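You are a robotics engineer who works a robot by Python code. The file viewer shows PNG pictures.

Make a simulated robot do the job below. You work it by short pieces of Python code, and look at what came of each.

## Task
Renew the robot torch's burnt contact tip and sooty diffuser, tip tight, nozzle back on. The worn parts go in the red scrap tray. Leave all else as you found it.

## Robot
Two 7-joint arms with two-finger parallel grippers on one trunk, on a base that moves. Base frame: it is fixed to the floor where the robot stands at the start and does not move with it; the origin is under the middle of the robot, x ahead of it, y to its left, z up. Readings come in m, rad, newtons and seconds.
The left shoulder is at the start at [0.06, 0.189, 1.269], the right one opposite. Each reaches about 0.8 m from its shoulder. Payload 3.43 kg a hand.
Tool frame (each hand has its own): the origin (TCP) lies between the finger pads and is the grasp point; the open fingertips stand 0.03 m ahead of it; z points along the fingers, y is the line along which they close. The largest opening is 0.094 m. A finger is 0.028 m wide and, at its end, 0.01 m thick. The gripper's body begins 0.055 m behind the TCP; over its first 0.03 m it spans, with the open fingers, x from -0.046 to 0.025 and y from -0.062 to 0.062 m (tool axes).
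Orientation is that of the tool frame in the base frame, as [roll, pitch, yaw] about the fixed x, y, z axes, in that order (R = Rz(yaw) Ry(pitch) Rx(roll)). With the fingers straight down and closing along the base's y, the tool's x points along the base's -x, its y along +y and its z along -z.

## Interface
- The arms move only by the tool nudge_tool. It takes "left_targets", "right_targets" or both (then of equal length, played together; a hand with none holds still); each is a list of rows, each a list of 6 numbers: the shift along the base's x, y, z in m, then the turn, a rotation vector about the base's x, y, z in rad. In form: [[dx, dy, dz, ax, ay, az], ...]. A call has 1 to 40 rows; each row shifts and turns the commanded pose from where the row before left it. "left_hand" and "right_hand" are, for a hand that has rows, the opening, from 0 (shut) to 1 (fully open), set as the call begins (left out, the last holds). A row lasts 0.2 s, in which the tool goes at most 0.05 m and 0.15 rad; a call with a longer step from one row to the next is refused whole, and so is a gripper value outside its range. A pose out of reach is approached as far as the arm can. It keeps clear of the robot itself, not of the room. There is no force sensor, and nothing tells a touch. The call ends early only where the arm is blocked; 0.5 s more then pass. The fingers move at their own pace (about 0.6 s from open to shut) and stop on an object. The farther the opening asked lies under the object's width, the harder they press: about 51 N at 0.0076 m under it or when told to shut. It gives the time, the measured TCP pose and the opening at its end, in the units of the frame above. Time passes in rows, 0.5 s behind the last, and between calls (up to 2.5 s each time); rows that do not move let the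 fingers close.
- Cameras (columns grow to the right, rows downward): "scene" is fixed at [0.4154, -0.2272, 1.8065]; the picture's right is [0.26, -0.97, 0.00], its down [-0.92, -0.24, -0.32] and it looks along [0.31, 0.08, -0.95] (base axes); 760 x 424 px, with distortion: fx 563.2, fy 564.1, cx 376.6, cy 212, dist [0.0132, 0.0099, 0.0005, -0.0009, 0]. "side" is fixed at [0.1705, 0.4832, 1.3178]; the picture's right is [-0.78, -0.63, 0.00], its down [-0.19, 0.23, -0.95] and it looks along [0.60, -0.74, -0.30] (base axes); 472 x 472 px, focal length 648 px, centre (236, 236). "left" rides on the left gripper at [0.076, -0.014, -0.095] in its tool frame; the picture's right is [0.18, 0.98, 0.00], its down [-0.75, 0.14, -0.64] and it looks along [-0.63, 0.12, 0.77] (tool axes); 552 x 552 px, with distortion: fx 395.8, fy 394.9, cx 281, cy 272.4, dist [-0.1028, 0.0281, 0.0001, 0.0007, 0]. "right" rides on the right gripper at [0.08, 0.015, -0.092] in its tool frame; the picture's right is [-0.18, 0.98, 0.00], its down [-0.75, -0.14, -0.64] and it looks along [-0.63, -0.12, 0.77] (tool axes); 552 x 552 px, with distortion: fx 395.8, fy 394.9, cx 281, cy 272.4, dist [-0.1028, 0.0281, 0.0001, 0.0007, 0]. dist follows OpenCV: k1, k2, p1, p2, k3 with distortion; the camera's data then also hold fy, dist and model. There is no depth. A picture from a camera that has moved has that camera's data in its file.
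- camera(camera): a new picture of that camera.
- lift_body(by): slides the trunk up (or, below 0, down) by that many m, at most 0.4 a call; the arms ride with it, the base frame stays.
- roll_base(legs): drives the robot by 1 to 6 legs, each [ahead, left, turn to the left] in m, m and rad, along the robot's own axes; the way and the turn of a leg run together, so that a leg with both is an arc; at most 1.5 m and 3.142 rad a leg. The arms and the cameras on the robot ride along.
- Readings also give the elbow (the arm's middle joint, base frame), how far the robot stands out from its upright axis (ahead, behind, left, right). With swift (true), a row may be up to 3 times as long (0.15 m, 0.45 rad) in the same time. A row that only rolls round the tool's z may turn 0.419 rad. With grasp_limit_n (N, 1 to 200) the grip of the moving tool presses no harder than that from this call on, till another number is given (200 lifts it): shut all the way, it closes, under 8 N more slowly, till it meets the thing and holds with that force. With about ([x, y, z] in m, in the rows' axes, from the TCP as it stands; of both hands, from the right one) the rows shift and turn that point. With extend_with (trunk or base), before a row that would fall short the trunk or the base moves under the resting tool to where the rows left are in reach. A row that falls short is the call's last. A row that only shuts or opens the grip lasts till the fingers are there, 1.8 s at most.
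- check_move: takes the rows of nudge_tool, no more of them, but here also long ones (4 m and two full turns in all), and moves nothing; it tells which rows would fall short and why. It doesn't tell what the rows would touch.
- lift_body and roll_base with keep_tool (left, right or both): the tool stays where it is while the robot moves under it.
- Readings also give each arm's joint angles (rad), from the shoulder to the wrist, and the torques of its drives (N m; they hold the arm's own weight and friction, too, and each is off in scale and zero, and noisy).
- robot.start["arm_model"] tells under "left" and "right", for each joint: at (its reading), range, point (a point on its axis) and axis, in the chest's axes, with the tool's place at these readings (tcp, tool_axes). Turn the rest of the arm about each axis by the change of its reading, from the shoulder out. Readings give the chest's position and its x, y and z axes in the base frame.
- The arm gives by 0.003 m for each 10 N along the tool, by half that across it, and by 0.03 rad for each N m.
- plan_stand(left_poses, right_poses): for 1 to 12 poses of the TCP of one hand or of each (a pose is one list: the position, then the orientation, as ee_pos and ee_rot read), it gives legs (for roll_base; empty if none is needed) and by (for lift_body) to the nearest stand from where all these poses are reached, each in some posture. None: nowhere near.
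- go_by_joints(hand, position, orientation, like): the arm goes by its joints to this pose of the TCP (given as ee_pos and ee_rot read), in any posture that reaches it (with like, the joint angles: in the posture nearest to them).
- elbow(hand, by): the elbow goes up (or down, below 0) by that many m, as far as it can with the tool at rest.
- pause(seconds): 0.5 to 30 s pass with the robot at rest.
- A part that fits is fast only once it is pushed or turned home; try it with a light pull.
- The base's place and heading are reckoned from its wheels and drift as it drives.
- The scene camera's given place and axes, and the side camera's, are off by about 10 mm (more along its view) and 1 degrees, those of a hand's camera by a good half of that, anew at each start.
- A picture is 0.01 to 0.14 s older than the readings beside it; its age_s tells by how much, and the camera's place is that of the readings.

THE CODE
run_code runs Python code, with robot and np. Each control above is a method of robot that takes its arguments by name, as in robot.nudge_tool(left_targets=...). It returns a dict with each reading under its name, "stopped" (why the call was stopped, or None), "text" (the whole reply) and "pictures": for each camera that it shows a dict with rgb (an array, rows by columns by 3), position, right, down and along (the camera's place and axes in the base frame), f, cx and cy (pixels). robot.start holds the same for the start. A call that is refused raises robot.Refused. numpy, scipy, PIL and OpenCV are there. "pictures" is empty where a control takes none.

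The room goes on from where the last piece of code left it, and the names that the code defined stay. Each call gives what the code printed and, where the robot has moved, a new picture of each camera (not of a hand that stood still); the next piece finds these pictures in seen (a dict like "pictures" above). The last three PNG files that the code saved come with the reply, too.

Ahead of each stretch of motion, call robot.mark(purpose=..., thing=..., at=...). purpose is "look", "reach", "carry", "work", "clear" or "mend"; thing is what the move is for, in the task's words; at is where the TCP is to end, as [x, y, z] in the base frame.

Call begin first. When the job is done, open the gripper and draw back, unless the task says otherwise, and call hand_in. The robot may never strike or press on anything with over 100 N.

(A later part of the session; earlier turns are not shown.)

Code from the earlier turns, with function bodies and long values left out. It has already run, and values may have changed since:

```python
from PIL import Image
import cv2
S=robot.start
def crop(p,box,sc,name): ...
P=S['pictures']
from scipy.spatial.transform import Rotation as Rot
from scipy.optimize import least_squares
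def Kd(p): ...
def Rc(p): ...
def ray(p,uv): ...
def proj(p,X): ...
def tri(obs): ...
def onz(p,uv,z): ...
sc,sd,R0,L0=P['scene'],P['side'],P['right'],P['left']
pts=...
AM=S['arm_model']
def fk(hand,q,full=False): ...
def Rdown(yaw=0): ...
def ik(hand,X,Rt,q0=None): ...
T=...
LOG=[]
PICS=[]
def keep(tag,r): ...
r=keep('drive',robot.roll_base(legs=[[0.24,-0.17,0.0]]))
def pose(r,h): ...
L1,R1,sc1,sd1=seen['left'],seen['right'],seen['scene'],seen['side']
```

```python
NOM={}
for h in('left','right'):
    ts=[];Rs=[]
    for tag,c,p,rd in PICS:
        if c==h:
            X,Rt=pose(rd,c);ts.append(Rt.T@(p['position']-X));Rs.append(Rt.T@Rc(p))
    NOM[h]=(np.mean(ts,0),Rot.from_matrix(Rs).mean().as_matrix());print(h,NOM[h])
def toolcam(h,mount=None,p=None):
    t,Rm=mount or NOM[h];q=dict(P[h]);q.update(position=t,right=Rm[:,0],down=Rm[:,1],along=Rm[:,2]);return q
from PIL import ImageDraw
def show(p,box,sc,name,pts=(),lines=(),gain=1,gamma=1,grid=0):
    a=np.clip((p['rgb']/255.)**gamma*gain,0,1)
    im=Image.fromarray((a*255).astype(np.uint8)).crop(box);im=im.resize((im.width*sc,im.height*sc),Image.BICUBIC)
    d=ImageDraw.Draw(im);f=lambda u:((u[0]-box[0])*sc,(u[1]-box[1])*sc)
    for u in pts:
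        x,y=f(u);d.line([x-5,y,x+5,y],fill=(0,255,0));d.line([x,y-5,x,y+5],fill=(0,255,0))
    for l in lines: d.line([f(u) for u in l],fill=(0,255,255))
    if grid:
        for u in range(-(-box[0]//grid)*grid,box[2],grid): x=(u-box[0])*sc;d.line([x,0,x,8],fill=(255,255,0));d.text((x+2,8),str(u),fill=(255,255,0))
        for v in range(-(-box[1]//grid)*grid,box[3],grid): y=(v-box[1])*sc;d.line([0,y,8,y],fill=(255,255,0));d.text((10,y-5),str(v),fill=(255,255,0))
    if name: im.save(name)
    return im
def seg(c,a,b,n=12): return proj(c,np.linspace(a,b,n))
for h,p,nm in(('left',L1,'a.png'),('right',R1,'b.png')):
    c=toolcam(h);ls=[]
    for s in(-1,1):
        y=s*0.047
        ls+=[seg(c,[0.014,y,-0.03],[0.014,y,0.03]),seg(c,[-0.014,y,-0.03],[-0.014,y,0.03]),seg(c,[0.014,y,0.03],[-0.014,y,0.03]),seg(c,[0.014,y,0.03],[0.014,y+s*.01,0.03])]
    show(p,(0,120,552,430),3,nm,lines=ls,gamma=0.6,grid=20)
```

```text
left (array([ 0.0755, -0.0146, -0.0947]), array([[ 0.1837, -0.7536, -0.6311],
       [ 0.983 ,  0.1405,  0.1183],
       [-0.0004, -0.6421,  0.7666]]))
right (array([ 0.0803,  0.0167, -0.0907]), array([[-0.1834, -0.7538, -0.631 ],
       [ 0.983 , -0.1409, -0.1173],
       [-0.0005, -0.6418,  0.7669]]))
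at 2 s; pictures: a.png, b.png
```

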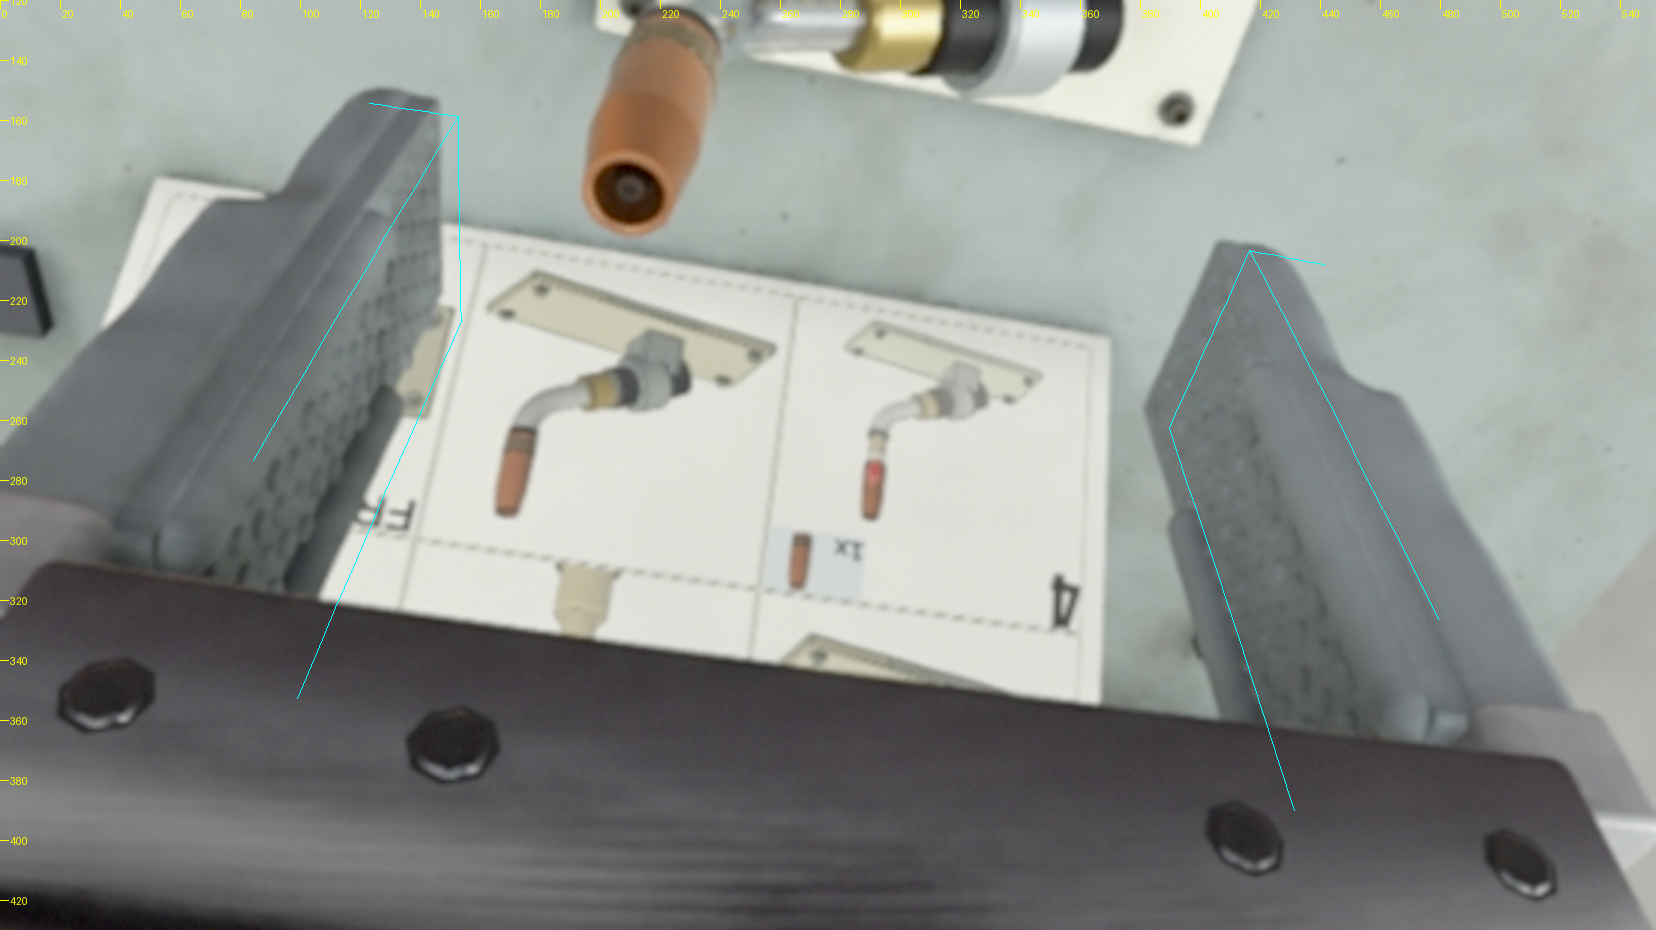

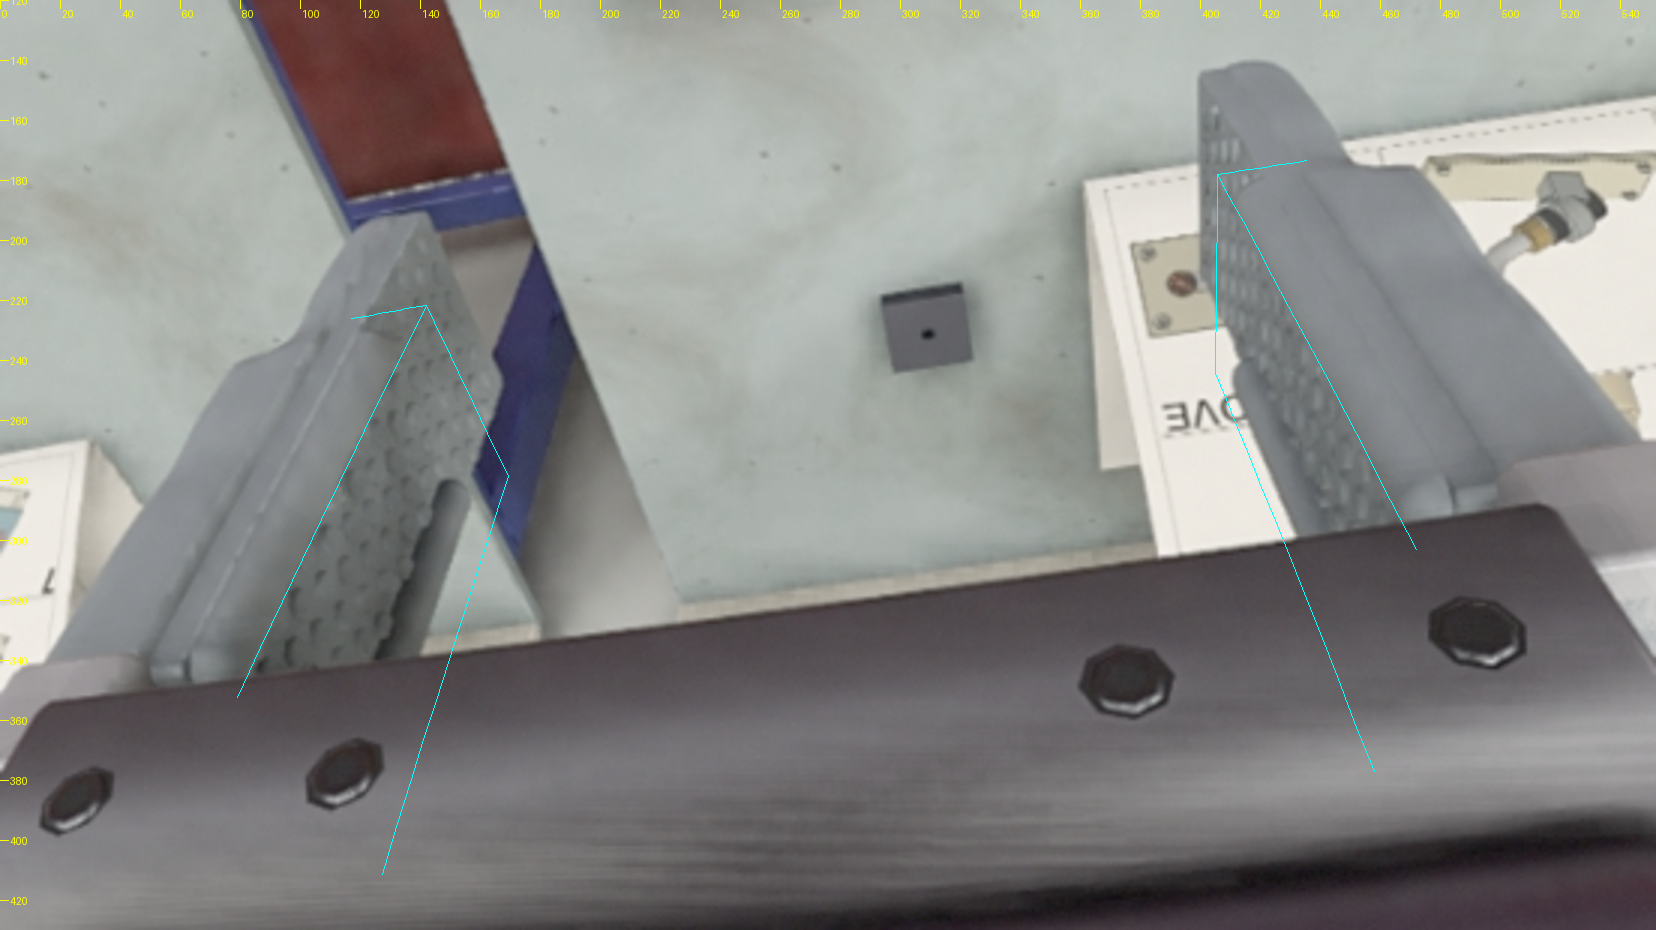

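```python
from scipy.sparse import lil_matrix
VIEW={}  # name -> dict(cam,pic,X,R,early)
def addview(name,cam,p,rd=None,early=False,cmd=None):
    v=dict(cam=cam,pic=p,early=early)
    if cam in('left','right'):
        X,Rt=pose(rd,cam);t,Rm=NOM[cam]
        R2=Rc(p)@Rm.T;Ra=Rot.from_matrix([Rt,R2]).mean().as_matrix()
        v['X']=(X+p['position']-Ra@t)/2;v['R']=Ra
    VIEW[name]=v
rd1=LOG[-1][1]
addview('L0','left',L0,S,True);addview('R0','right',R0,S,True);addview('L1','left',L1,rd1);addview('R1','right',R1,rd1)
addview('sc','scene',sc);addview('sd','side',sd)
OBS=[] # (view, landmark, uv, sigma)
nm={id(sc):'sc',id(sd):'sd',id(L0):'L0',id(R0):'R0'}
for k,o in pts.items():
    for p,uv in o: OBS.append((nm[id(p)],k,uv,1.0))
OBS+=[('L1','noz_top',(209.6,184.3),.5),('L1','b_nr',(170+200/4,20+129/4),1),('L1','b_fr',(170+170/4,20+403/4),1),('L1','b_nl',(170+986/4,20+301/4),1),('L1','b_fl',(170+889/4,20+547/4),1),
 ('R1','b_nr',(517.5,20.5),1.5),('R1','b_fr',(509,82),1.5),('R1','dif_top',(367,25),1.5),('R1','tip_top',(416,17),1.5),('R1','y_fr',(341.5,53.5),1.5),('R1','y_fl',(433,39),1.5),('L1','y_fl',(121,40),1.5),
 ('R1','blk',(309.3,231.3),1),('sc','blk',(290+1080/4,660/4),1),('sd','blk',(170+478/7,240+371/7),1)]
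# gripper landmarks (tool frame)
GO={'left':[('tip',1,-1,(146,152.7)),('tip',-1,-1,(147.3,219)),('tip',1,1,(405.7,200)),('tip',-1,1,(381.7,255)),
  ('s2',0,-1,(106/3,120+695/3)),('s1',0,-1,(452/3,120+745/3)),('s1',0,1,(1243/3,120+838/3)),('s2',0,1,(1520/3,120+864/3)),('e',0,-1,(42/3,120+562/3)),('e',0,1,(1560/3,120+762/3))],
 'right':[('tip',1,-1,(142.7,191)),('tip',-1,-1,(167.7,247.7)),('tip',1,1,(399.7,144)),('tip',-1,1,(399.7,212.7)),
  ('s2',0,-1,(76/3,120+801/3)),('s1',0,-1,(344/3,120+774/3)),('s1',0,1,(1126/3,120+681/3)),('s2',0,1,(1477/3,120+633/3)),('e',0,-1,(45/3,120+704/3)),('e',0,1,(1550/3,120+505/3))]}
PAR={'m_left':np.zeros(6),'m_right':np.zeros(6),'m_scene':np.zeros(6),'m_side':np.zeros(6),'drift':np.zeros(3),'grip':np.array([0.025,0.025,0.05,-0.065,0.06,-0.055,0.014,0.047,0.03]),'ztab':np.array([0.8])}
def rv(v): return Rot.from_rotvec(v).as_matrix()
def mount(h,par=None):
    m=(par or PAR)['m_'+h];t,Rm=NOM[h];return t+m[:3],rv(m[3:])@Rm
def toolpose(name,par=None):
    par=par or PAR;v=VIEW[name];d=par.get('v_'+name,np.zeros(6))
    X=v['X']+d[:3];Rt=rv(d[3:])@v['R']
    if v['early']:
        dr=par['drift'];Rz=rv([0,0,dr[2]]);X=Rz@X+[dr[0],dr[1],0];Rt=Rz@Rt
    return X,Rt
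def camof(name,par=None):
    par=par or PAR;v=VIEW[name];p=v['pic'];c=v['cam']
    if c in('left','right'):
        X,Rt=toolpose(name,par);t,Rm=mount(c,par);pos=X+Rt@t;Rw=Rt@Rm
    else:
        m=par['m_'+c];pos=P[c]['position']+m[:3];Rw=rv(m[3:])@Rc(P[c])
    q=dict(p);q.update(position=pos,right=Rw[:,0],down=Rw[:,1],along=Rw[:,2]);return q
def fproj(p,X):
    Xc=(np.atleast_2d(X)-p['position'])@np.array([p['right'],p['down'],p['along']]).T
    x=Xc[:,0]/Xc[:,2];y=Xc[:,1]/Xc[:,2];k1,k2,p1,p2,k3=p.get('dist',np.zeros(5));r2=x*x+y*y;g=1+k1*r2+k2*r2*r2
    return np.c_[p['f']*(x*g+2*p1*x*y+p2*(r2+2*x*x))+p['cx'],p.get('fy',p['f'])*(y*g+p1*(r2+2*y*y)+2*p2*x*y)+p['cy']]
def gpt(k,sx,sy,g):
    return {'tip':[sx*g[6],sy*g[7],g[8]],'s1':[g[0],sy*g[1],g[3]],'s2':[g[0],sy*g[2],g[3]],'e':[0.025,sy*g[4],g[5]]}[k]
EXTRA=[]
def BA(verbose=True):
    for n,v in VIEW.items():
        if 'X' in v: PAR.setdefault('v_'+n,np.zeros(6))
    lms=sorted({o[1] for o in OBS})
    for k in lms:
        if 'l_'+k not in PAR:
            ob=[(camof(o[0]),o[2]) for o in OBS if o[1]==k]
            PAR['l_'+k]=onz(ob[0][0],ob[0][1],PAR['ztab'][0]) if k.startswith('T') else tri(ob)[0]
    keys=[k for k in PAR if not k.startswith('l_') or k[2:] in lms];off={};n=0
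    for k in keys: off[k]=(n,n+len(PAR[k]));n+=len(PAR[k])
    x0=np.concatenate([PAR[k] for k in keys])
    byv={}
    for o in OBS: byv.setdefault(o[0],[]).append(o)
    def blocks():
        B=[]
        for vn,os_ in byv.items():
            c=VIEW[vn]['cam'];dep=['m_'+c]+(['v_'+vn,'drift'] if 'X' in VIEW[vn] else [])
            uv=np.array([o[2] for o in os_],float);sg=np.array([o[3] for o in os_])[:,None];ks=['l_'+o[1] for o in os_]
            B.append((vn,lambda par,vn=vn,uv=uv,sg=sg,ks=ks:((fproj(camof(vn,par),np.array([par[k] for k in ks]))-uv)/sg).ravel(),dep,ks))
        for h in GO:
            uv=np.array([o[3] for o in GO[h]]);sg=np.array([{'tip':1.,'e':1.5}.get(o[0],.5) for o in GO[h]])[:,None]
            B.append(('g'+h,lambda par,h=h,uv=uv,sg=sg:((fproj(toolcam(h,mount(h,par)),np.array([gpt(*o[:3],par['grip']) for o in GO[h]]))-uv)/sg).ravel(),['m_'+h,'grip'],None))
        for k in keys:
            if k in('m_left','m_right'): s=np.r_[[.006]*3,[.012]*3];mu=0
            elif k.startswith('m_'): s=np.r_[[.012]*3,[.02]*3];mu=0
            elif k.startswith('v_'): s=np.r_[[.0006]*3,[.002]*3];mu=0
            elif k=='drift': s=np.array([.006,.006,.008]);mu=0
            elif k=='grip': s=np.array([.002,.02,.02,.02,.01,.002,.001,.0004,.0007]);mu=np.array([0.025,0.025,0.05,-0.065,0.06,-0.055,0.0135,0.047,0.03])
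            elif k.startswith('l_T'):
                B.append(('p'+k,lambda par,k=k:(par[k][2:]-par['ztab'])/1e-4,[k,'ztab'],None));continue
            else: continue
            B.append(('p'+k,lambda par,k=k,s=s,mu=mu:(par[k]-mu)/s,[k],None))
        for nme,f,dep in EXTRA: B.append((nme,f,dep,None))
        return B
    B=blocks();un=lambda x:{k:x[a:b] for k,(a,b) in off.items()}
    rs=[b[1](PAR) for b in B];ro=np.r_[0,np.cumsum([len(r) for r in rs])]
    x=x0.copy()
    for it in range(12):
        par=un(x);rs=[b[1](par) for b in B];res=np.concatenate(rs);J=np.zeros((len(res),n))
        for bi,(nme,f,dep,ks) in enumerate(B):
            sl=slice(ro[bi],ro[bi+1])
            for k in dep:
                for j in range(len(par[k])):
                    q=dict(par);q[k]=par[k].copy();q[k][j]+=1e-6;J[sl,off[k][0]+j]=(f(q)-rs[bi])/1e-6
            if ks:
                for j in range(3):
                    q=dict(par)
                    for k in ks: q[k]=par[k].copy();q[k][j]+=1e-6
                    d=(f(q)-rs[bi])/1e-6
                    for i,k in enumerate(ks): J[ro[bi]+2*i:ro[bi]+2*i+2,off[k][0]+j]=d[2*i:2*i+2]
        w=np.ones(len(res))
        if it>1:
            for bi,b in enumerate(B):
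                if b[3]: w[ro[bi]:ro[bi+1]]=1/np.sqrt(1+(rs[bi]/2.5)**2)
        Jw=J*w[:,None];H=Jw.T@Jw+1e-6*np.eye(n);dx=-np.linalg.solve(H,Jw.T@(res*w));x+=dx
        if it>3 and abs(dx).max()<1e-5: break
    PAR.update({k:v.copy() for k,v in un(x).items()});C=np.linalg.inv(H)
    global SD;SD={k:np.sqrt(np.diag(C)[a:b]) for k,(a,b) in off.items()}
    if verbose:
        print({b[0]:(round(float(np.sqrt(np.mean(r**2))),2),len(r)//2) for b,r in zip(B,rs) if not b[0].startswith('p')})
        for k in keys:
            if not k.startswith('l_T') and not k.startswith('l_C'): print(k,PAR[k],'+-',SD[k])
    return {b[0]:r for b,r in zip(B,rs)}
res=BA()
```

```text
{'sc': (0.2, 12), 'sd': (0.21, 12), 'R0': (0.23, 9), 'L0': (0.46, 2), 'L1': (0.2, 6), 'R1': (0.28, 7), 'gleft': (0.47, 10), 'gright': (0.5, 10)}
m_left [ 0.0011  0.0042 -0.0029  0.0094 -0.0094 -0.0049] +- [0.0009 0.0003 0.0012 0.0015 0.0054 0.0022]
m_right [-0.0071 -0.0016 -0.0094 -0.0086 -0.0067 -0.0002] +- [0.0008 0.0004 0.0012 0.0018 0.0048 0.0022]
m_scene [-0.0066  0.0007  0.0045  0.0006 -0.0005  0.0152] +- [0.0068 0.0063 0.0046 0.0061 0.0075 0.0046]
m_side [ 0.0023  0.0011 -0.008   0.0062 -0.0019  0.0027] +- [0.0065 0.0064 0.0081 0.0077 0.0083 0.006 ]
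drift [ 0.0031 -0.     -0.0015] +- [0.0023 0.0032 0.0044]
grip [ 0.0257  0.0207  0.0378 -0.0632  0.0452 -0.0549  0.0136  0.0471  0.0301] +- [0.0005 0.0003 0.0006 0.001  0.0007 0.0009 0.0002 0.0004 0.0007]
ztab [0.8] +- [1000.]
v_L0 [ 0.0001  0.0001  0.      0.0004 -0.0002  0.0004] +- [0.0006 0.0006 0.0006 0.0019 0.0019 0.002 ]
v_R0 [-0.     -0.0001 -0.     -0.0005  0.0002 -0.0004] +- [0.0006 0.0006 0.0006 0.0019 0.0018 0.0019]
v_L1 [-0.0001 -0.0001 -0.0001 -0.0004  0.0003  0.0001] +- [0.0006 0.0006 0.0006 0.0019 0.0019 0.0019]
v_R1 [ 0.      0.0001  0.      0.0007 -0.0001 -0.0001] +- [0.0006 0.0006 0.0006 0.0018 0.0018 0.0019]
l_b_fl [0.7397 0.047  0.8121] +- [0.0026 0.0019 0.0035]
l_b_fr [ 0.7387 -0.1625  0.8121] +- [0.0026 0.0012 0.0036]
l_b_nl [0.667  0.0472 0.8133] +- [0.0023 0.0018 0.0034]
l_b_nr [ 0.667  -0.1623  0.8121] +- [0.0023 0.0012 0.0034]
l_blk [ 0.9237 -0.4482  0.8072] +- [0.0046 0.0022 0.0058]
l_dif_top [ 0.6422 -0.3437  0.8339] +- [0.0024 0.0014 0.0038]
l_noz_top [ 0.7033 -0.1372  1.0203] +- [0.002  0.0008 0.0032]
l_tip_top [ 0.6429 -0.2889  0.8302] +- [0.0023 0.0013 0.0036]
l_y_fl [ 0.673  -0.2624  0.8072] +- [0.0024 0.0013 0.0036]
l_y_fr [ 0.6726 -0.3726  0.8077] +- [0.0027 0.0016 0.0042]
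l_y_nl [ 0.6122 -0.2621  0.8071] +- [0.0025 0.0016 0.0039]
l_y_nr [ 0.6121 -0.3721  0.8076] +- [0.0027 0.0019 0.0044]
at 2 s; pictures: none, as the robot has not moved
```

```python
def circ(c,C,r,n=48,ax=None):
    a=np.linspace(0,2*np.pi,n);return fproj(c,np.array(C)+r*np.c_[np.cos(a),np.sin(a),0*a])
def sil(c,C,prof):
    # outline of a vertical body of revolution; prof=[(dz,r),...]
    d=np.array(C[:2])-c['position'][:2];nrm=np.array([-d[1],d[0],0])/np.linalg.norm(d)
    return [fproj(c,[np.array(C)+[0,0,dz]+s*r*nrm for dz,r in prof]) for s in(-1,1)]
def model(c,C,prof): return [circ(c,np.array(C)+[0,0,dz],r) for dz,r in prof]+sil(c,C,prof)
N=PAR['l_noz_top'];prof=[(0,0.0095),(-0.028,0.0125),(-0.076,0.0125)]
show(camof('L1'),(180,110,260,210),9,'a.png',lines=model(camof('L1'),N,prof))
show(camof('sd'),(195,245,250,325),11,'b.png',lines=model(camof('sd'),N,prof))
show(camof('sc'),(350,170,400,225),14,'c.png',lines=model(camof('sc'),N,prof))
```

```text
at 2 s; pictures: a.png, b.png, c.png
```

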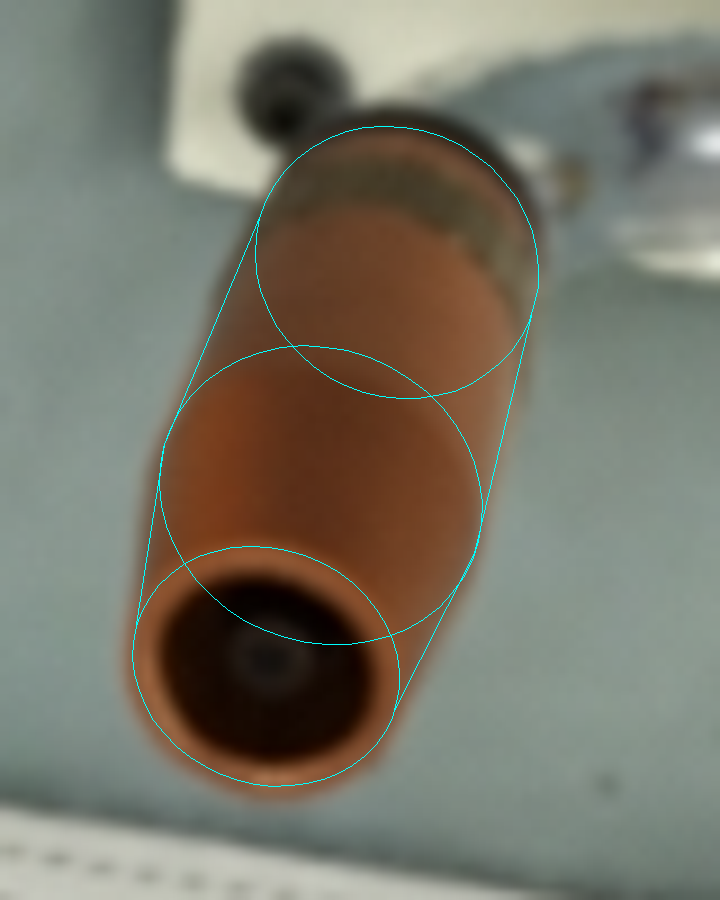

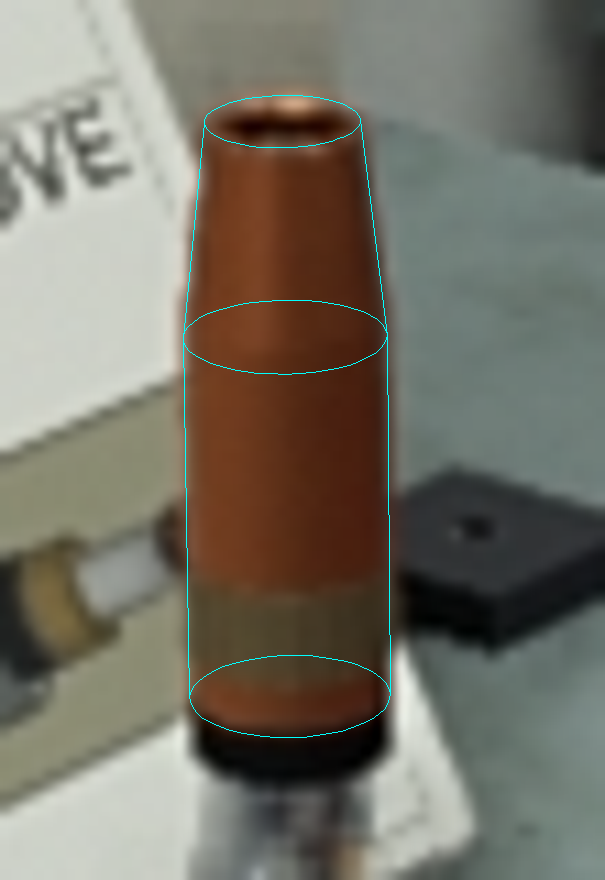

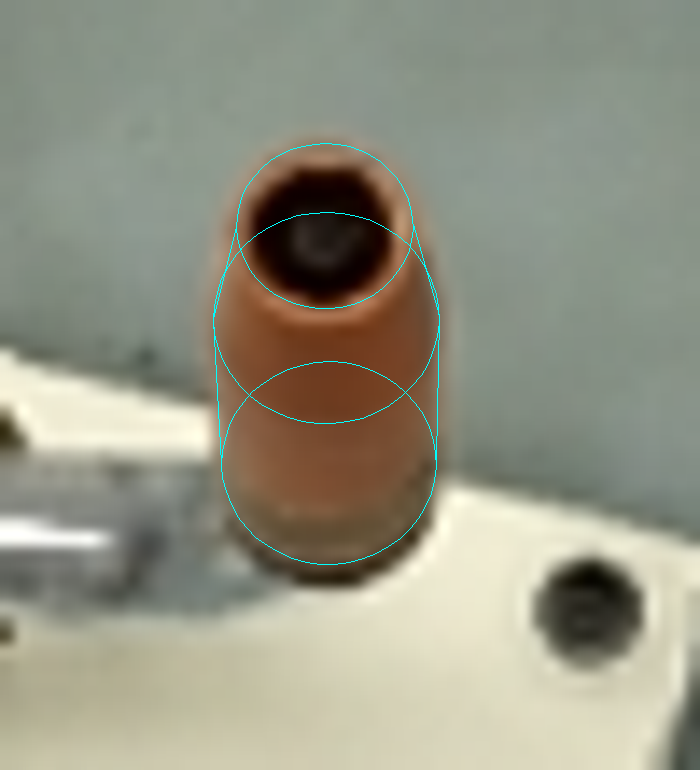

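```python
CMD={'left':[*toolpose('L1')],'right':[*toolpose('R1')]}
print(CMD)
def yawof(Rt): return np.arctan2(-Rt[1,0],-Rt[0,0])
YAW={h:yawof(CMD[h][1]) for h in CMD}
def ease(n):
    if n<=2: return np.linspace(0,1,n+1)
    k=min(3,n//3+ (n<6));w=np.minimum(np.minimum(np.arange(n)+1,n-np.arange(n))/(k+1),1.)
    return np.r_[0,np.cumsum(w)]/w.sum()
def path(h,wps,yaw=None,vmax=0.04,wmax=0.14,n=None,level=True,rad=0.02):
    """rows through the waypoints (corners rounded), yaw blended over the way"""
    X0,R0_=CMD[h];W=[X0]+[np.array(w,float) for w in wps]
    dense=[W[0]]
    for i in range(1,len(W)-1):
        a,b,c=W[i-1],W[i],W[i+1];r1=min(rad,np.linalg.norm(a-b)/2);r2=min(rad,np.linalg.norm(c-b)/2)
        p0=b+(a-b)/np.linalg.norm(a-b)*r1;p1=b+(c-b)/np.linalg.norm(c-b)*r2
        dense+=[(1-t)**2*p0+2*t*(1-t)*b+t*t*p1 for t in np.linspace(0,1,8)]
    dense=np.array(dense+[W[-1]]);s=np.r_[0,np.cumsum(np.linalg.norm(np.diff(dense,axis=0),axis=1)+1e-12)]
    dy=0 if yaw is None else yaw-YAW[h]
    if n is None:
        n=1
        while np.diff(ease(n)).max()*max(s[-1]/vmax,abs(dy)/wmax)>1: n+=1
    e=ease(n);Xs=np.c_[[np.interp(e*s[-1],s,dense[:,j]) for j in range(3)]].T
    tilt=Rot.from_matrix(Rdown(YAW[h])@R0_.T).as_rotvec() if level else np.zeros(3)
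    Rs=[rv([0,0,dy*u])@rv(tilt*u)@R0_ for u in e]
    return [list(Xs[i+1]-Xs[i])+list(Rot.from_matrix(Rs[i+1]@Rs[i].T).as_rotvec()) for i in range(n)]
def go(tag,left=None,right=None,lh=None,rh=None,quiet=False,**kw):
    rows={'left':left,'right':right};n=max(len(x) for x in rows.values() if x is not None);a={}
    for h,x in rows.items():
        if x is not None: a[h+'_targets']=[[float(v) for v in q] for q in x]+[[0.]*6]*(n-len(x))
    if lh is not None:a['left_hand']=float(lh)
    if rh is not None:a['right_hand']=float(rh)
    r=keep(tag,robot.nudge_tool(**a,**kw))
    for h,x in rows.items():
        if x is None: continue
        for q in x:
            CMD[h][0]=CMD[h][0]+q[:3];CMD[h][1]=rv(q[3:])@CMD[h][1];YAW[h]+=q[5]
        X,Rt=pose(r,h)
        if not quiet: print(tag,h,'cmd',CMD[h][0],round(YAW[h],3),'err mm',((X-CMD[h][0])*1000).round(1),'rot',Rot.from_matrix(Rt@CMD[h][1].T).as_rotvec().round(3),'w',r[h+'_grip_width'],'q7',r[h+'_joint angles'][6],'tau',r[h+'_joint torques'])
    LOG[-1][1]['cmd']={h:(CMD[h][0].copy(),CMD[h][1].copy()) for h in CMD}
    if r['stopped']: print('STOPPED',r['stopped'],r['text'])
    return r
rows=path('left',[[0.7033,-0.1372,1.065]],yaw=-1.0)
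print(len(rows),robot.check_move(left_targets=rows)['text'])
robot.mark(purpose='reach',thing='nozzle',at=[0.7033,-0.1372,0.99])
r=go('L_pre',left=rows,lh=0.6);print(r['text'],r['pictures'].keys())
```

```text
{'left': [array([ 0.654 , -0.1024,  1.1502]), array([[-1.    , -0.0031, -0.0046],
       [-0.0032,  1.    ,  0.0017],
       [ 0.0046,  0.0017, -1.    ]])], 'right': [array([ 0.6375, -0.4484,  1.2336]), array([[-1.    , -0.0012, -0.0037],
       [-0.0012,  1.    ,  0.0021],
       [ 0.0037,  0.0021, -1.    ]])]}
11 every row is in reach
L_pre left cmd [ 0.7033 -0.1372  1.065 ] -1.0 err mm [-2.2 -0.3  1. ] rot [-0.003  0.003 -0.003] w 0.0559 q7 -0.641 tau [-1.04, -15.89, -8.06, -3.53, 0.0, 0.08, -0.01]
t: 5.8
left_ee_pos: [0.7011, -0.1375, 1.066]
left_ee_rot: [-3.137, 0.001, 2.139]
left_grip_width: 0.0559
left_joint angles: [-0.368, 0.599, 0.314, 1.599, 0.005, 0.628, -0.641]
left_joint torques: [-1.04, -15.89, -8.06, -3.53, 0.0, 0.08, -0.01]
left_elbow: [0.5241, -0.065, 1.4709]
right_ee_pos: [0.6359, -0.4465, 1.2334]
right_ee_rot: [3.14, -0.002, -3.141]
right_grip_width: 0.0941
right_joint angles: [0.255, 0.176, 0.073, 1.95, 0.0, 0.942, -0.255]
right_joint torques: [-0.13, -8.77, -6.89, -4.68, -0.04, 0.03, -0.04]
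right_elbow: [0.4062, -0.386, 1.5688]
left joints allow a turn about the tool's z of: [2.269, -3.491]
trunk travel left (down, up): [-0.841, 0.149]
robot x, y, heading: [0.2437, -0.173, 0.002]
stands out: [0.511, 0.259, 0.273, 0.337]
chest position: [0.2473, -0.1739, 1.2688]
chest axes: [[1.0, 0.0024, -0.0014], [-0.0024, 1.0, 0.0006], [0.0014, -0.0006, 1.0]] dict_keys([])
at 6 s; pictures: scene, left, side
```

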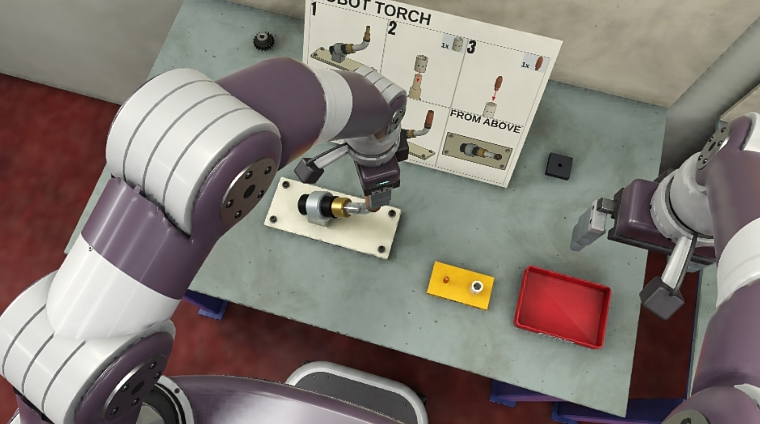

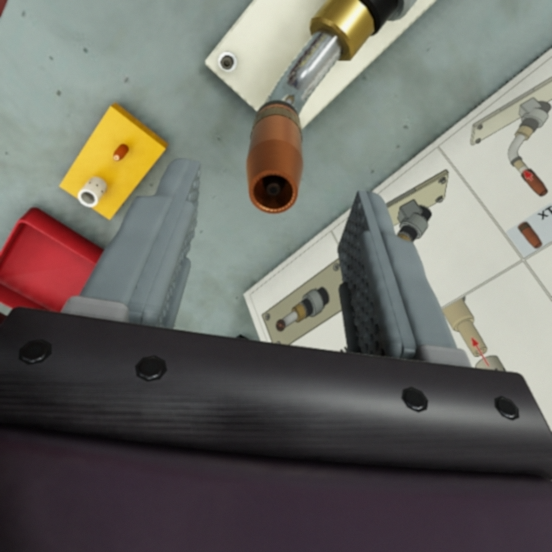

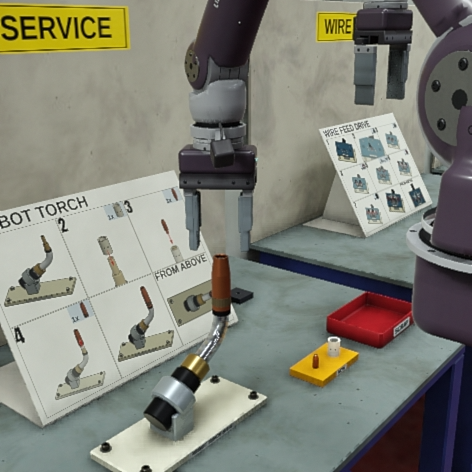

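```python
L2=seen['left'];addview('L2','left',L2,LOG[-1][1]);sd2=seen['side']
show(L2,(230,90,320,220),8,'a.png',lines=model(camof('L2'),N,[(0,0.0102),(-0.026,0.0132),(-0.076,0.0132)]),grid=10)
show(L2,(40,30,260,240),5,'b.png',pts=fproj(camof('L2'),np.array([PAR[k] for k in PAR if k.startswith('l_')])),grid=20)
def ortho(name,z,x0=0.5,x1=1.0,y0=-0.62,y1=0.2,res=0.001):
    c=camof(name);xs=np.arange(x1,x0,-res);ys=np.arange(y1,y0,-res);Xg,Yg=np.meshgrid(xs,ys,indexing='ij')
    W=np.c_[Xg.ravel(),Yg.ravel(),np.full(Xg.size,z)];uv=fproj(c,W)-0.5
    d=(W-c['position']);bad=(d@c['along'])/np.linalg.norm(d,axis=1)<0.65;uv[bad]=-100
    m=uv.reshape(*Xg.shape,2).astype(np.float32)
    return cv2.remap(c['rgb'],m[...,0],m[...,1],cv2.INTER_CUBIC)
ims=[ortho(n,0.795) for n in('R0','L1','L2','R1')]
Image.fromarray(np.vstack([np.hstack(ims[:2]),np.hstack(ims[2:])])).save('c.png')
```

```text
at 6 s; pictures: a.png, b.png, c.png
```

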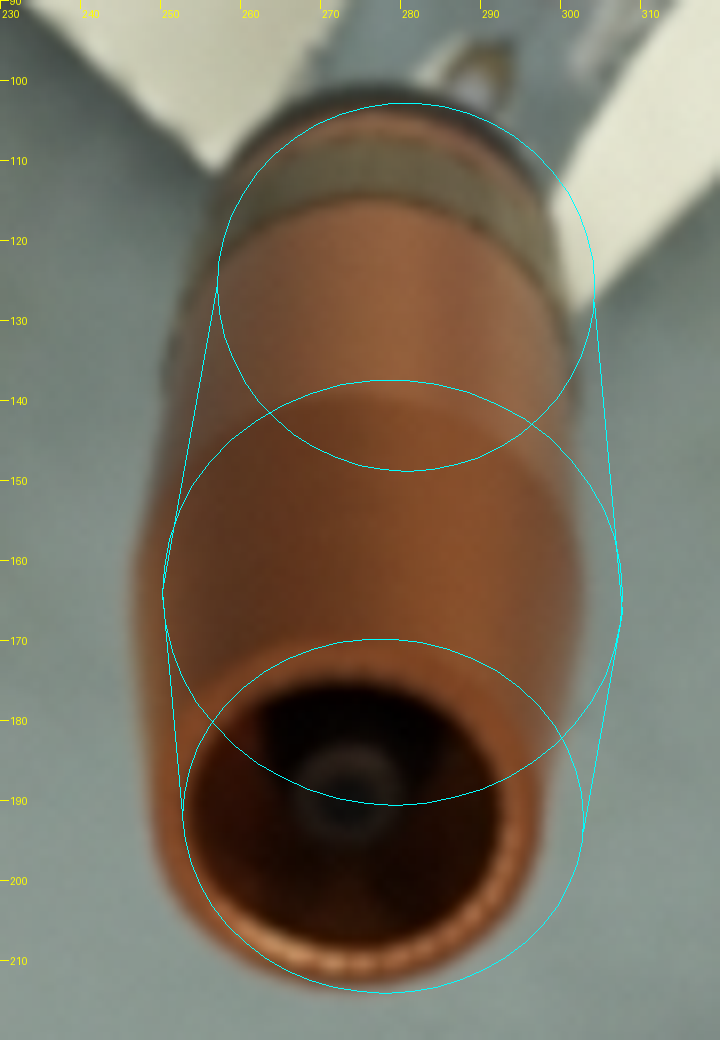

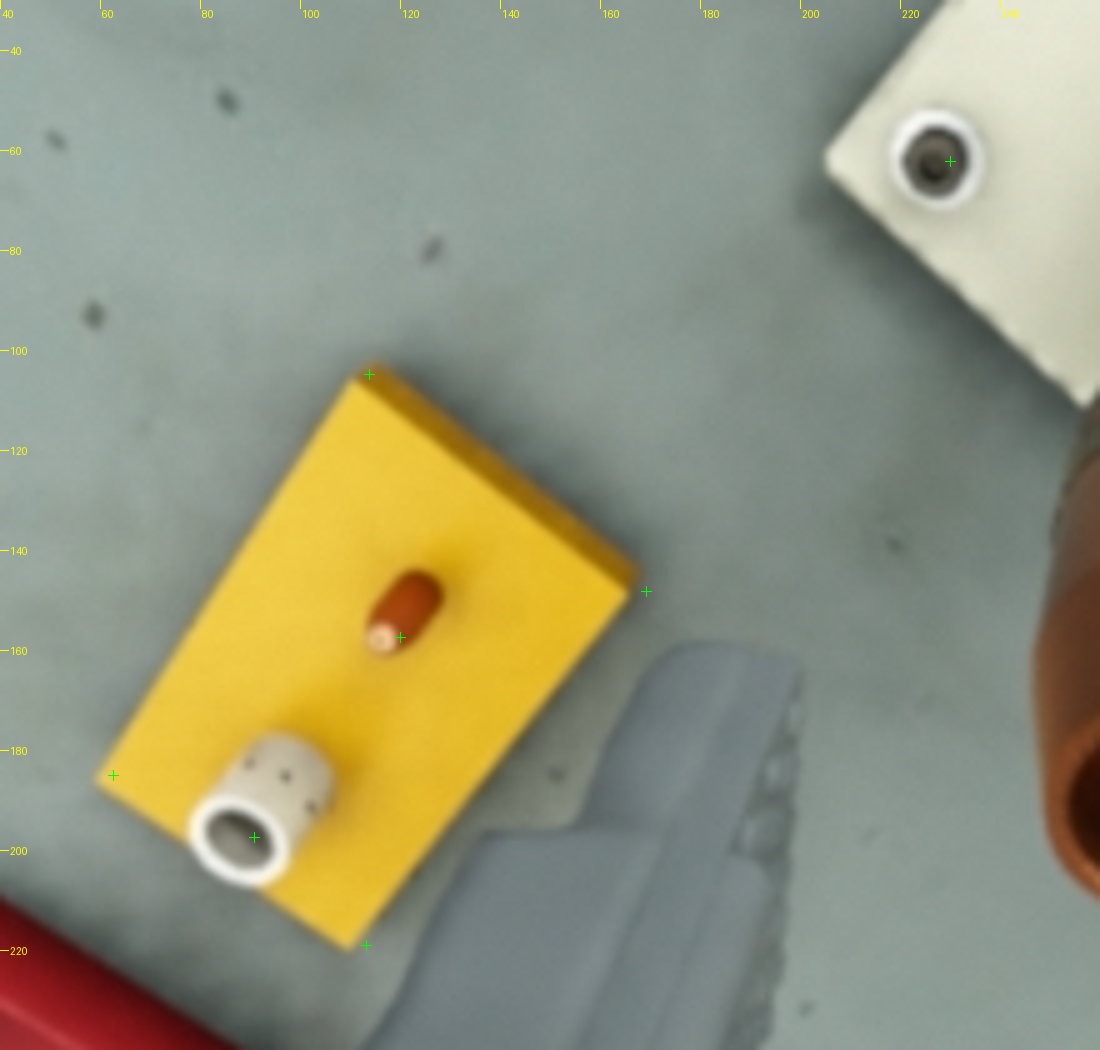

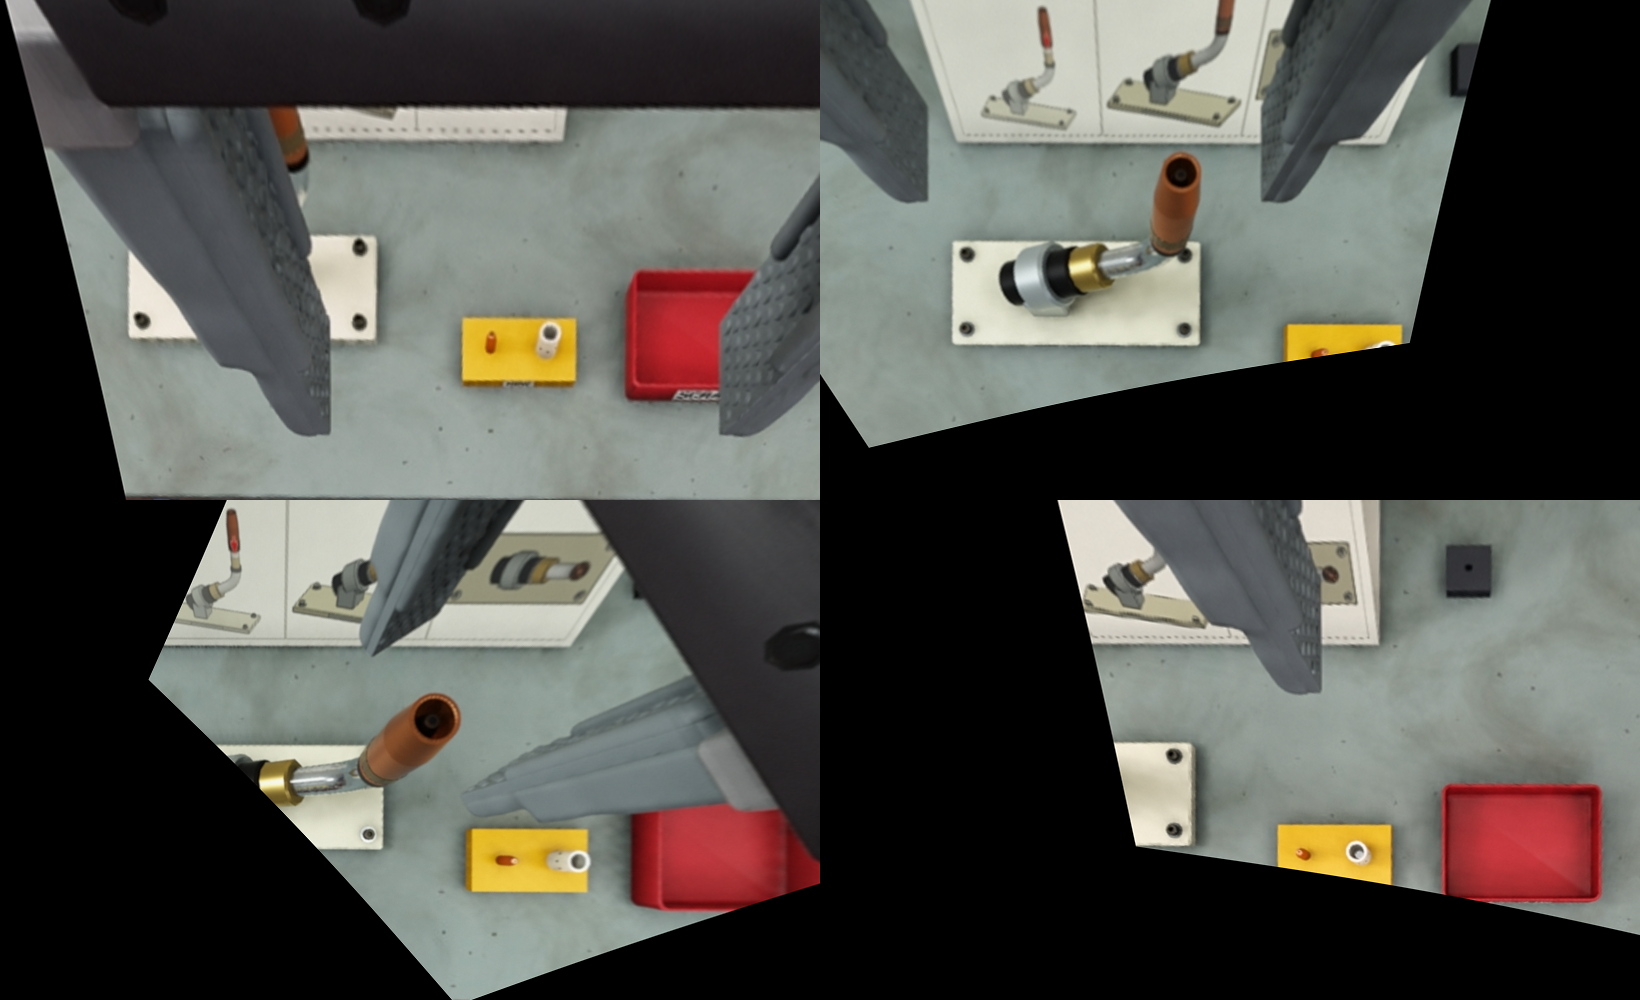

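```python
OBS+=[('L2','noz_top',(273.2,191.9),.4),('L2','b_nr',(40+936/5,30+162/5),1),('L2','tip_top',(40+382/5,30+638/5),.6),('L2','dif_top',(40+239/5,30+838/5),.6),
 ('L2','y_nl',(40+354/5,30+377/5),.8),('L2','y_fl',(40+630/5,30+593/5),.8),('L2','y_nr',(40+94/5,30+780/5),.8),('L2','y_fr',(40+348/5,30+951/5),.8)]
res=BA(False)
from scipy import ndimage as ndi
def specks(name,thr=5):
    c=camof(name);a=c['rgb'].astype(float);g=a.mean(2)
    s=1.0 if name in('sc','sd') else 1.3
    gs=ndi.gaussian_filter(g,s);bg=ndi.median_filter(g,13);d=bg-gs
    out=[]
    for v,u in zip(*np.nonzero((d==ndi.maximum_filter(d,7))&(d>thr))):
        if min(u,v)<9 or u>a.shape[1]-10 or v>a.shape[0]-10: continue
        pa=a[v-8:v+9,u-8:u+9];yy,xx=np.mgrid[-8:9,-8:9];ring=(np.hypot(xx,yy)>4.5)&(np.hypot(xx,yy)<8.5)
        m=pa[ring].mean(0)
        if pa.mean(2)[ring].std()>5 or not(m[1]>m[0]+2 and m[1]>m[2]-1 and 90<m[1]<200): continue
        w=np.clip(d[v-3:v+4,u-3:u+4]-0.35*d[v,u],0,None);yy,xx=np.mgrid[-3:4,-3:4]
        out.append((u+.5+(w*xx).sum()/w.sum(),v+.5+(w*yy).sum()/w.sum()))
    return out
SP={}
def matchspecks(tol=0.004):
    global OBS
    OBS[:]=[o for o in OBS if not o[1].startswith('T')]
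    for k in [k for k in PAR if k.startswith('l_T')]: del PAR[k]
    cl=[]
    for n in VIEW:
        if n=='sd': continue
        if n not in SP: SP[n]=specks(n)
        c=camof(n)
        for uv in SP[n]:
            X=onz(c,uv,PAR['ztab'][0])
            if not(0.5<X[0]<1.1 and -0.64<X[1]<0.4): continue
            ds=[np.linalg.norm(X-np.mean([e[2] for e in k],0)) for k in cl]
            if ds and min(ds)<tol and n not in [e[0] for e in cl[int(np.argmin(ds))]]: cl[int(np.argmin(ds))].append((n,uv,X))
            else: cl.append([(n,uv,X)])
    i=0
    for k in cl:
        if len(k)>1:
            i+=1
            for n,uv,X in k: OBS.append((n,'T%d'%i,uv,0.3))
    return i
PAR['ztab']=np.array([0.796])
print(matchspecks(0.005));res=BA(False);print(matchspecks(0.002));res=BA()
```

```text
33
33
{'sc': (0.46, 42), 'sd': (0.29, 12), 'R0': (0.25, 26), 'L0': (0.28, 14), 'L1': (0.4, 17), 'R1': (0.42, 20), 'L2': (0.14, 15), 'gleft': (0.51, 10), 'gright': (0.52, 10)}
m_left [ 0.0009  0.0041 -0.0038  0.0091 -0.005  -0.0056] +- [0.0006 0.0002 0.001  0.0011 0.0021 0.0015]
m_right [-0.0073 -0.0015 -0.0102 -0.0086 -0.0023  0.0004] +- [0.0006 0.0003 0.0011 0.0013 0.002  0.0016]
m_scene [-0.0077  0.0001  0.0049  0.0017 -0.0004  0.0145] +- [0.0034 0.0022 0.002  0.002  0.0034 0.0017]
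m_side [ 0.0003  0.0025 -0.0067  0.0036  0.0005  0.0035] +- [0.0056 0.0046 0.0069 0.0054 0.0072 0.0051]
drift [ 0.0034 -0.0022  0.002 ] +- [0.0012 0.0014 0.0019]
grip [ 0.0255  0.0208  0.0379 -0.0637  0.0452 -0.0555  0.0137  0.0473  0.0302] +- [0.0005 0.0003 0.0005 0.0009 0.0005 0.0008 0.0002 0.0003 0.0007]
ztab [0.7988] +- [0.0017]
v_L0 [ 0.     -0.      0.     -0.0002 -0.0003  0.0007] +- [0.0005 0.0006 0.0005 0.0014 0.0017 0.0016]
v_R0 [ 0.      0.     -0.     -0.0005  0.0001 -0.0006] +- [0.0005 0.0006 0.0005 0.0014 0.0016 0.0016]
v_L1 [-0.0004 -0.0003 -0.0002 -0.0003  0.0006 -0.    ] +- [0.0005 0.0005 0.0004 0.0014 0.0015 0.0014]
v_R1 [-0.      0.0002  0.0003  0.0012  0.0004 -0.0007] +- [0.0005 0.0006 0.0005 0.0016 0.0016 0.0016]
l_b_fl [0.7377 0.0471 0.8123] +- [0.0015 0.0012 0.0025]
l_b_fr [ 0.7365 -0.1625  0.8131] +- [0.0013 0.0009 0.0024]
l_b_nl [0.665  0.0471 0.8136] +- [0.0013 0.0012 0.0023]
l_b_nr [ 0.665  -0.1624  0.8134] +- [0.001  0.0008 0.0022]
l_blk [ 0.9211 -0.448   0.8085] +- [0.003  0.0017 0.0043]
l_dif_top [ 0.64   -0.3432  0.8356] +- [0.0009 0.0011 0.002 ]
l_noz_top [ 0.7014 -0.1372  1.0218] +- [0.0008 0.0006 0.0016]
l_tip_top [ 0.6405 -0.2887  0.8323] +- [0.0009 0.001  0.002 ]
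l_y_fl [ 0.6707 -0.2623  0.8091] +- [0.001  0.001  0.0022]
l_y_fr [ 0.67   -0.3722  0.8105] +- [0.0011 0.0013 0.0023]
l_y_nl [ 0.6103 -0.2622  0.8088] +- [0.001  0.0011 0.0022]
l_y_nr [ 0.6097 -0.3717  0.8105] +- [0.0011 0.0014 0.0023]
v_L2 [ 0.0004  0.0001 -0.0001  0.0003 -0.0004  0.0003] +- [0.0005 0.0005 0.0005 0.0017 0.0016 0.0015]
at 6 s; pictures: none, as the robot has not moved
```

```python
X,Rt=toolpose('L2');N=PAR['l_noz_top']
print(X,N-X,Rt.T@(N-X),Rt[:,2], 'cmd z axis',CMD['left'][1][:,2])
for t,rd in LOG: print(t,pose(rd,'left')[1][:,2],pose(rd,'right')[1][:,2])
pf=[(0,0.0100),(-0.026,0.013),(-0.076,0.013)]
show(L2,(230,90,320,220),8,'a.png',lines=model(camof('L2'),N,pf),grid=10)
c=camof('sd');ls=model(c,N,pf)
for s in(-1,1):
    y=s*0.028
    ls+=[fproj(c,X+np.array([[0.0137,y,-0.03],[0.0137,y,0.03],[-0.0137,y,0.03],[-0.0137,y,-0.03]])@Rt.T)]
show(sd2,(175,170,265,325),7,'b.png',lines=ls)
```

```text
[ 0.7014 -0.1364  1.0658] [-0.     -0.0008 -0.044 ] [-0.0006 -0.0003  0.044 ] [-0.0022 -0.003  -1.    ] cmd z axis [ 0.  0. -1.]
start [-0.002   0.0006 -1.    ] [ 0.001   0.0006 -1.    ]
drive [-0.004   0.0026 -1.    ] [-0.004   0.0016 -1.    ]
L_pre [-0.0033 -0.0033 -1.    ] [-0.002   0.0016 -1.    ]
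at 6 s; pictures: a.png, b.png
```

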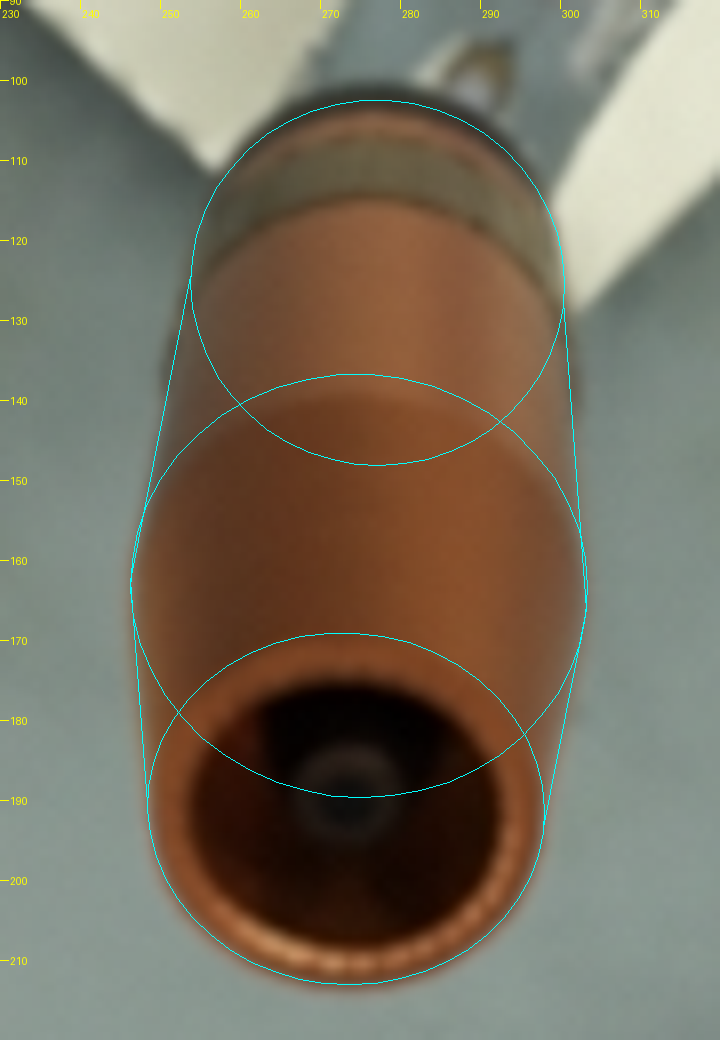

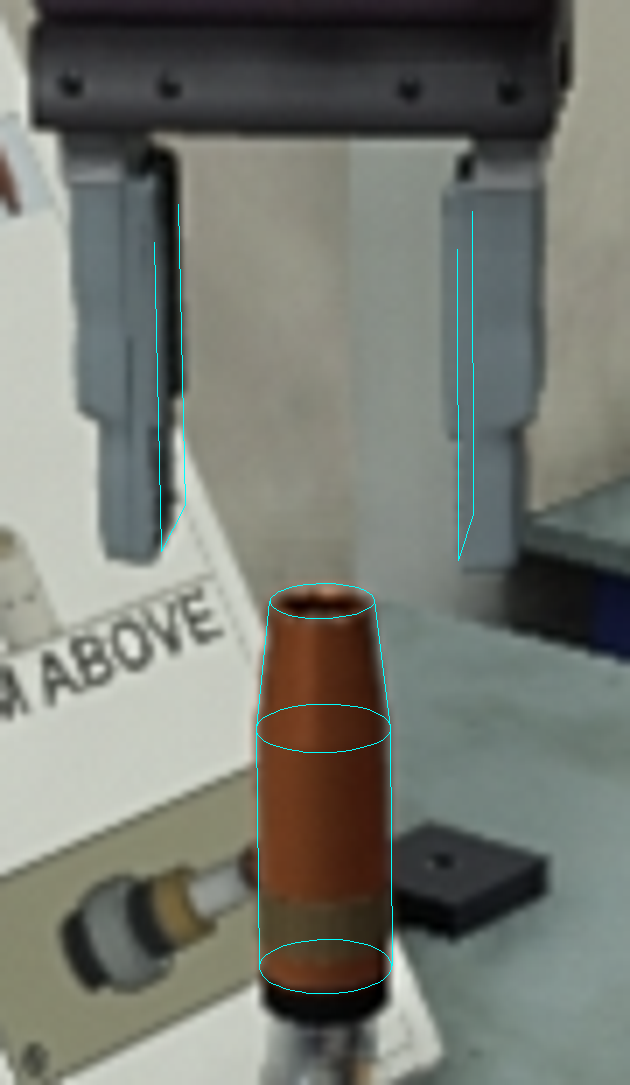

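```python
def rel(h,d): return CMD[h][0]+np.array(d,float)
Z6=[0.]*6
r=go('L_down',left=path('left',[rel('left',[0.0001,-0.0006,-0.074])],vmax=0.025))
pLd=robot.camera(camera='left')['pictures']['left'];rdLd=LOG[-1][1]
r=go('L_grip',left=[Z6],lh=0.0)
```

```text
L_down left cmd [ 0.7034 -0.1378  0.991 ] -1.0 err mm [-3.6 -0.2  0. ] rot [-0.002  0.004 -0.003] w 0.0559 q7 -0.639 tau [-0.41, -17.83, -7.52, -2.88, 0.08, -0.11, -0.07]
L_grip left cmd [ 0.7034 -0.1378  0.991 ] -1.0 err mm [-3.6 -0.   1.3] rot [-0.001  0.003 -0.004] w 0.0251 q7 -0.635 tau [-0.81, -17.58, -7.52, -2.54, 0.24, 0.06, -0.08]
at 8 s; pictures: scene, left, side
```

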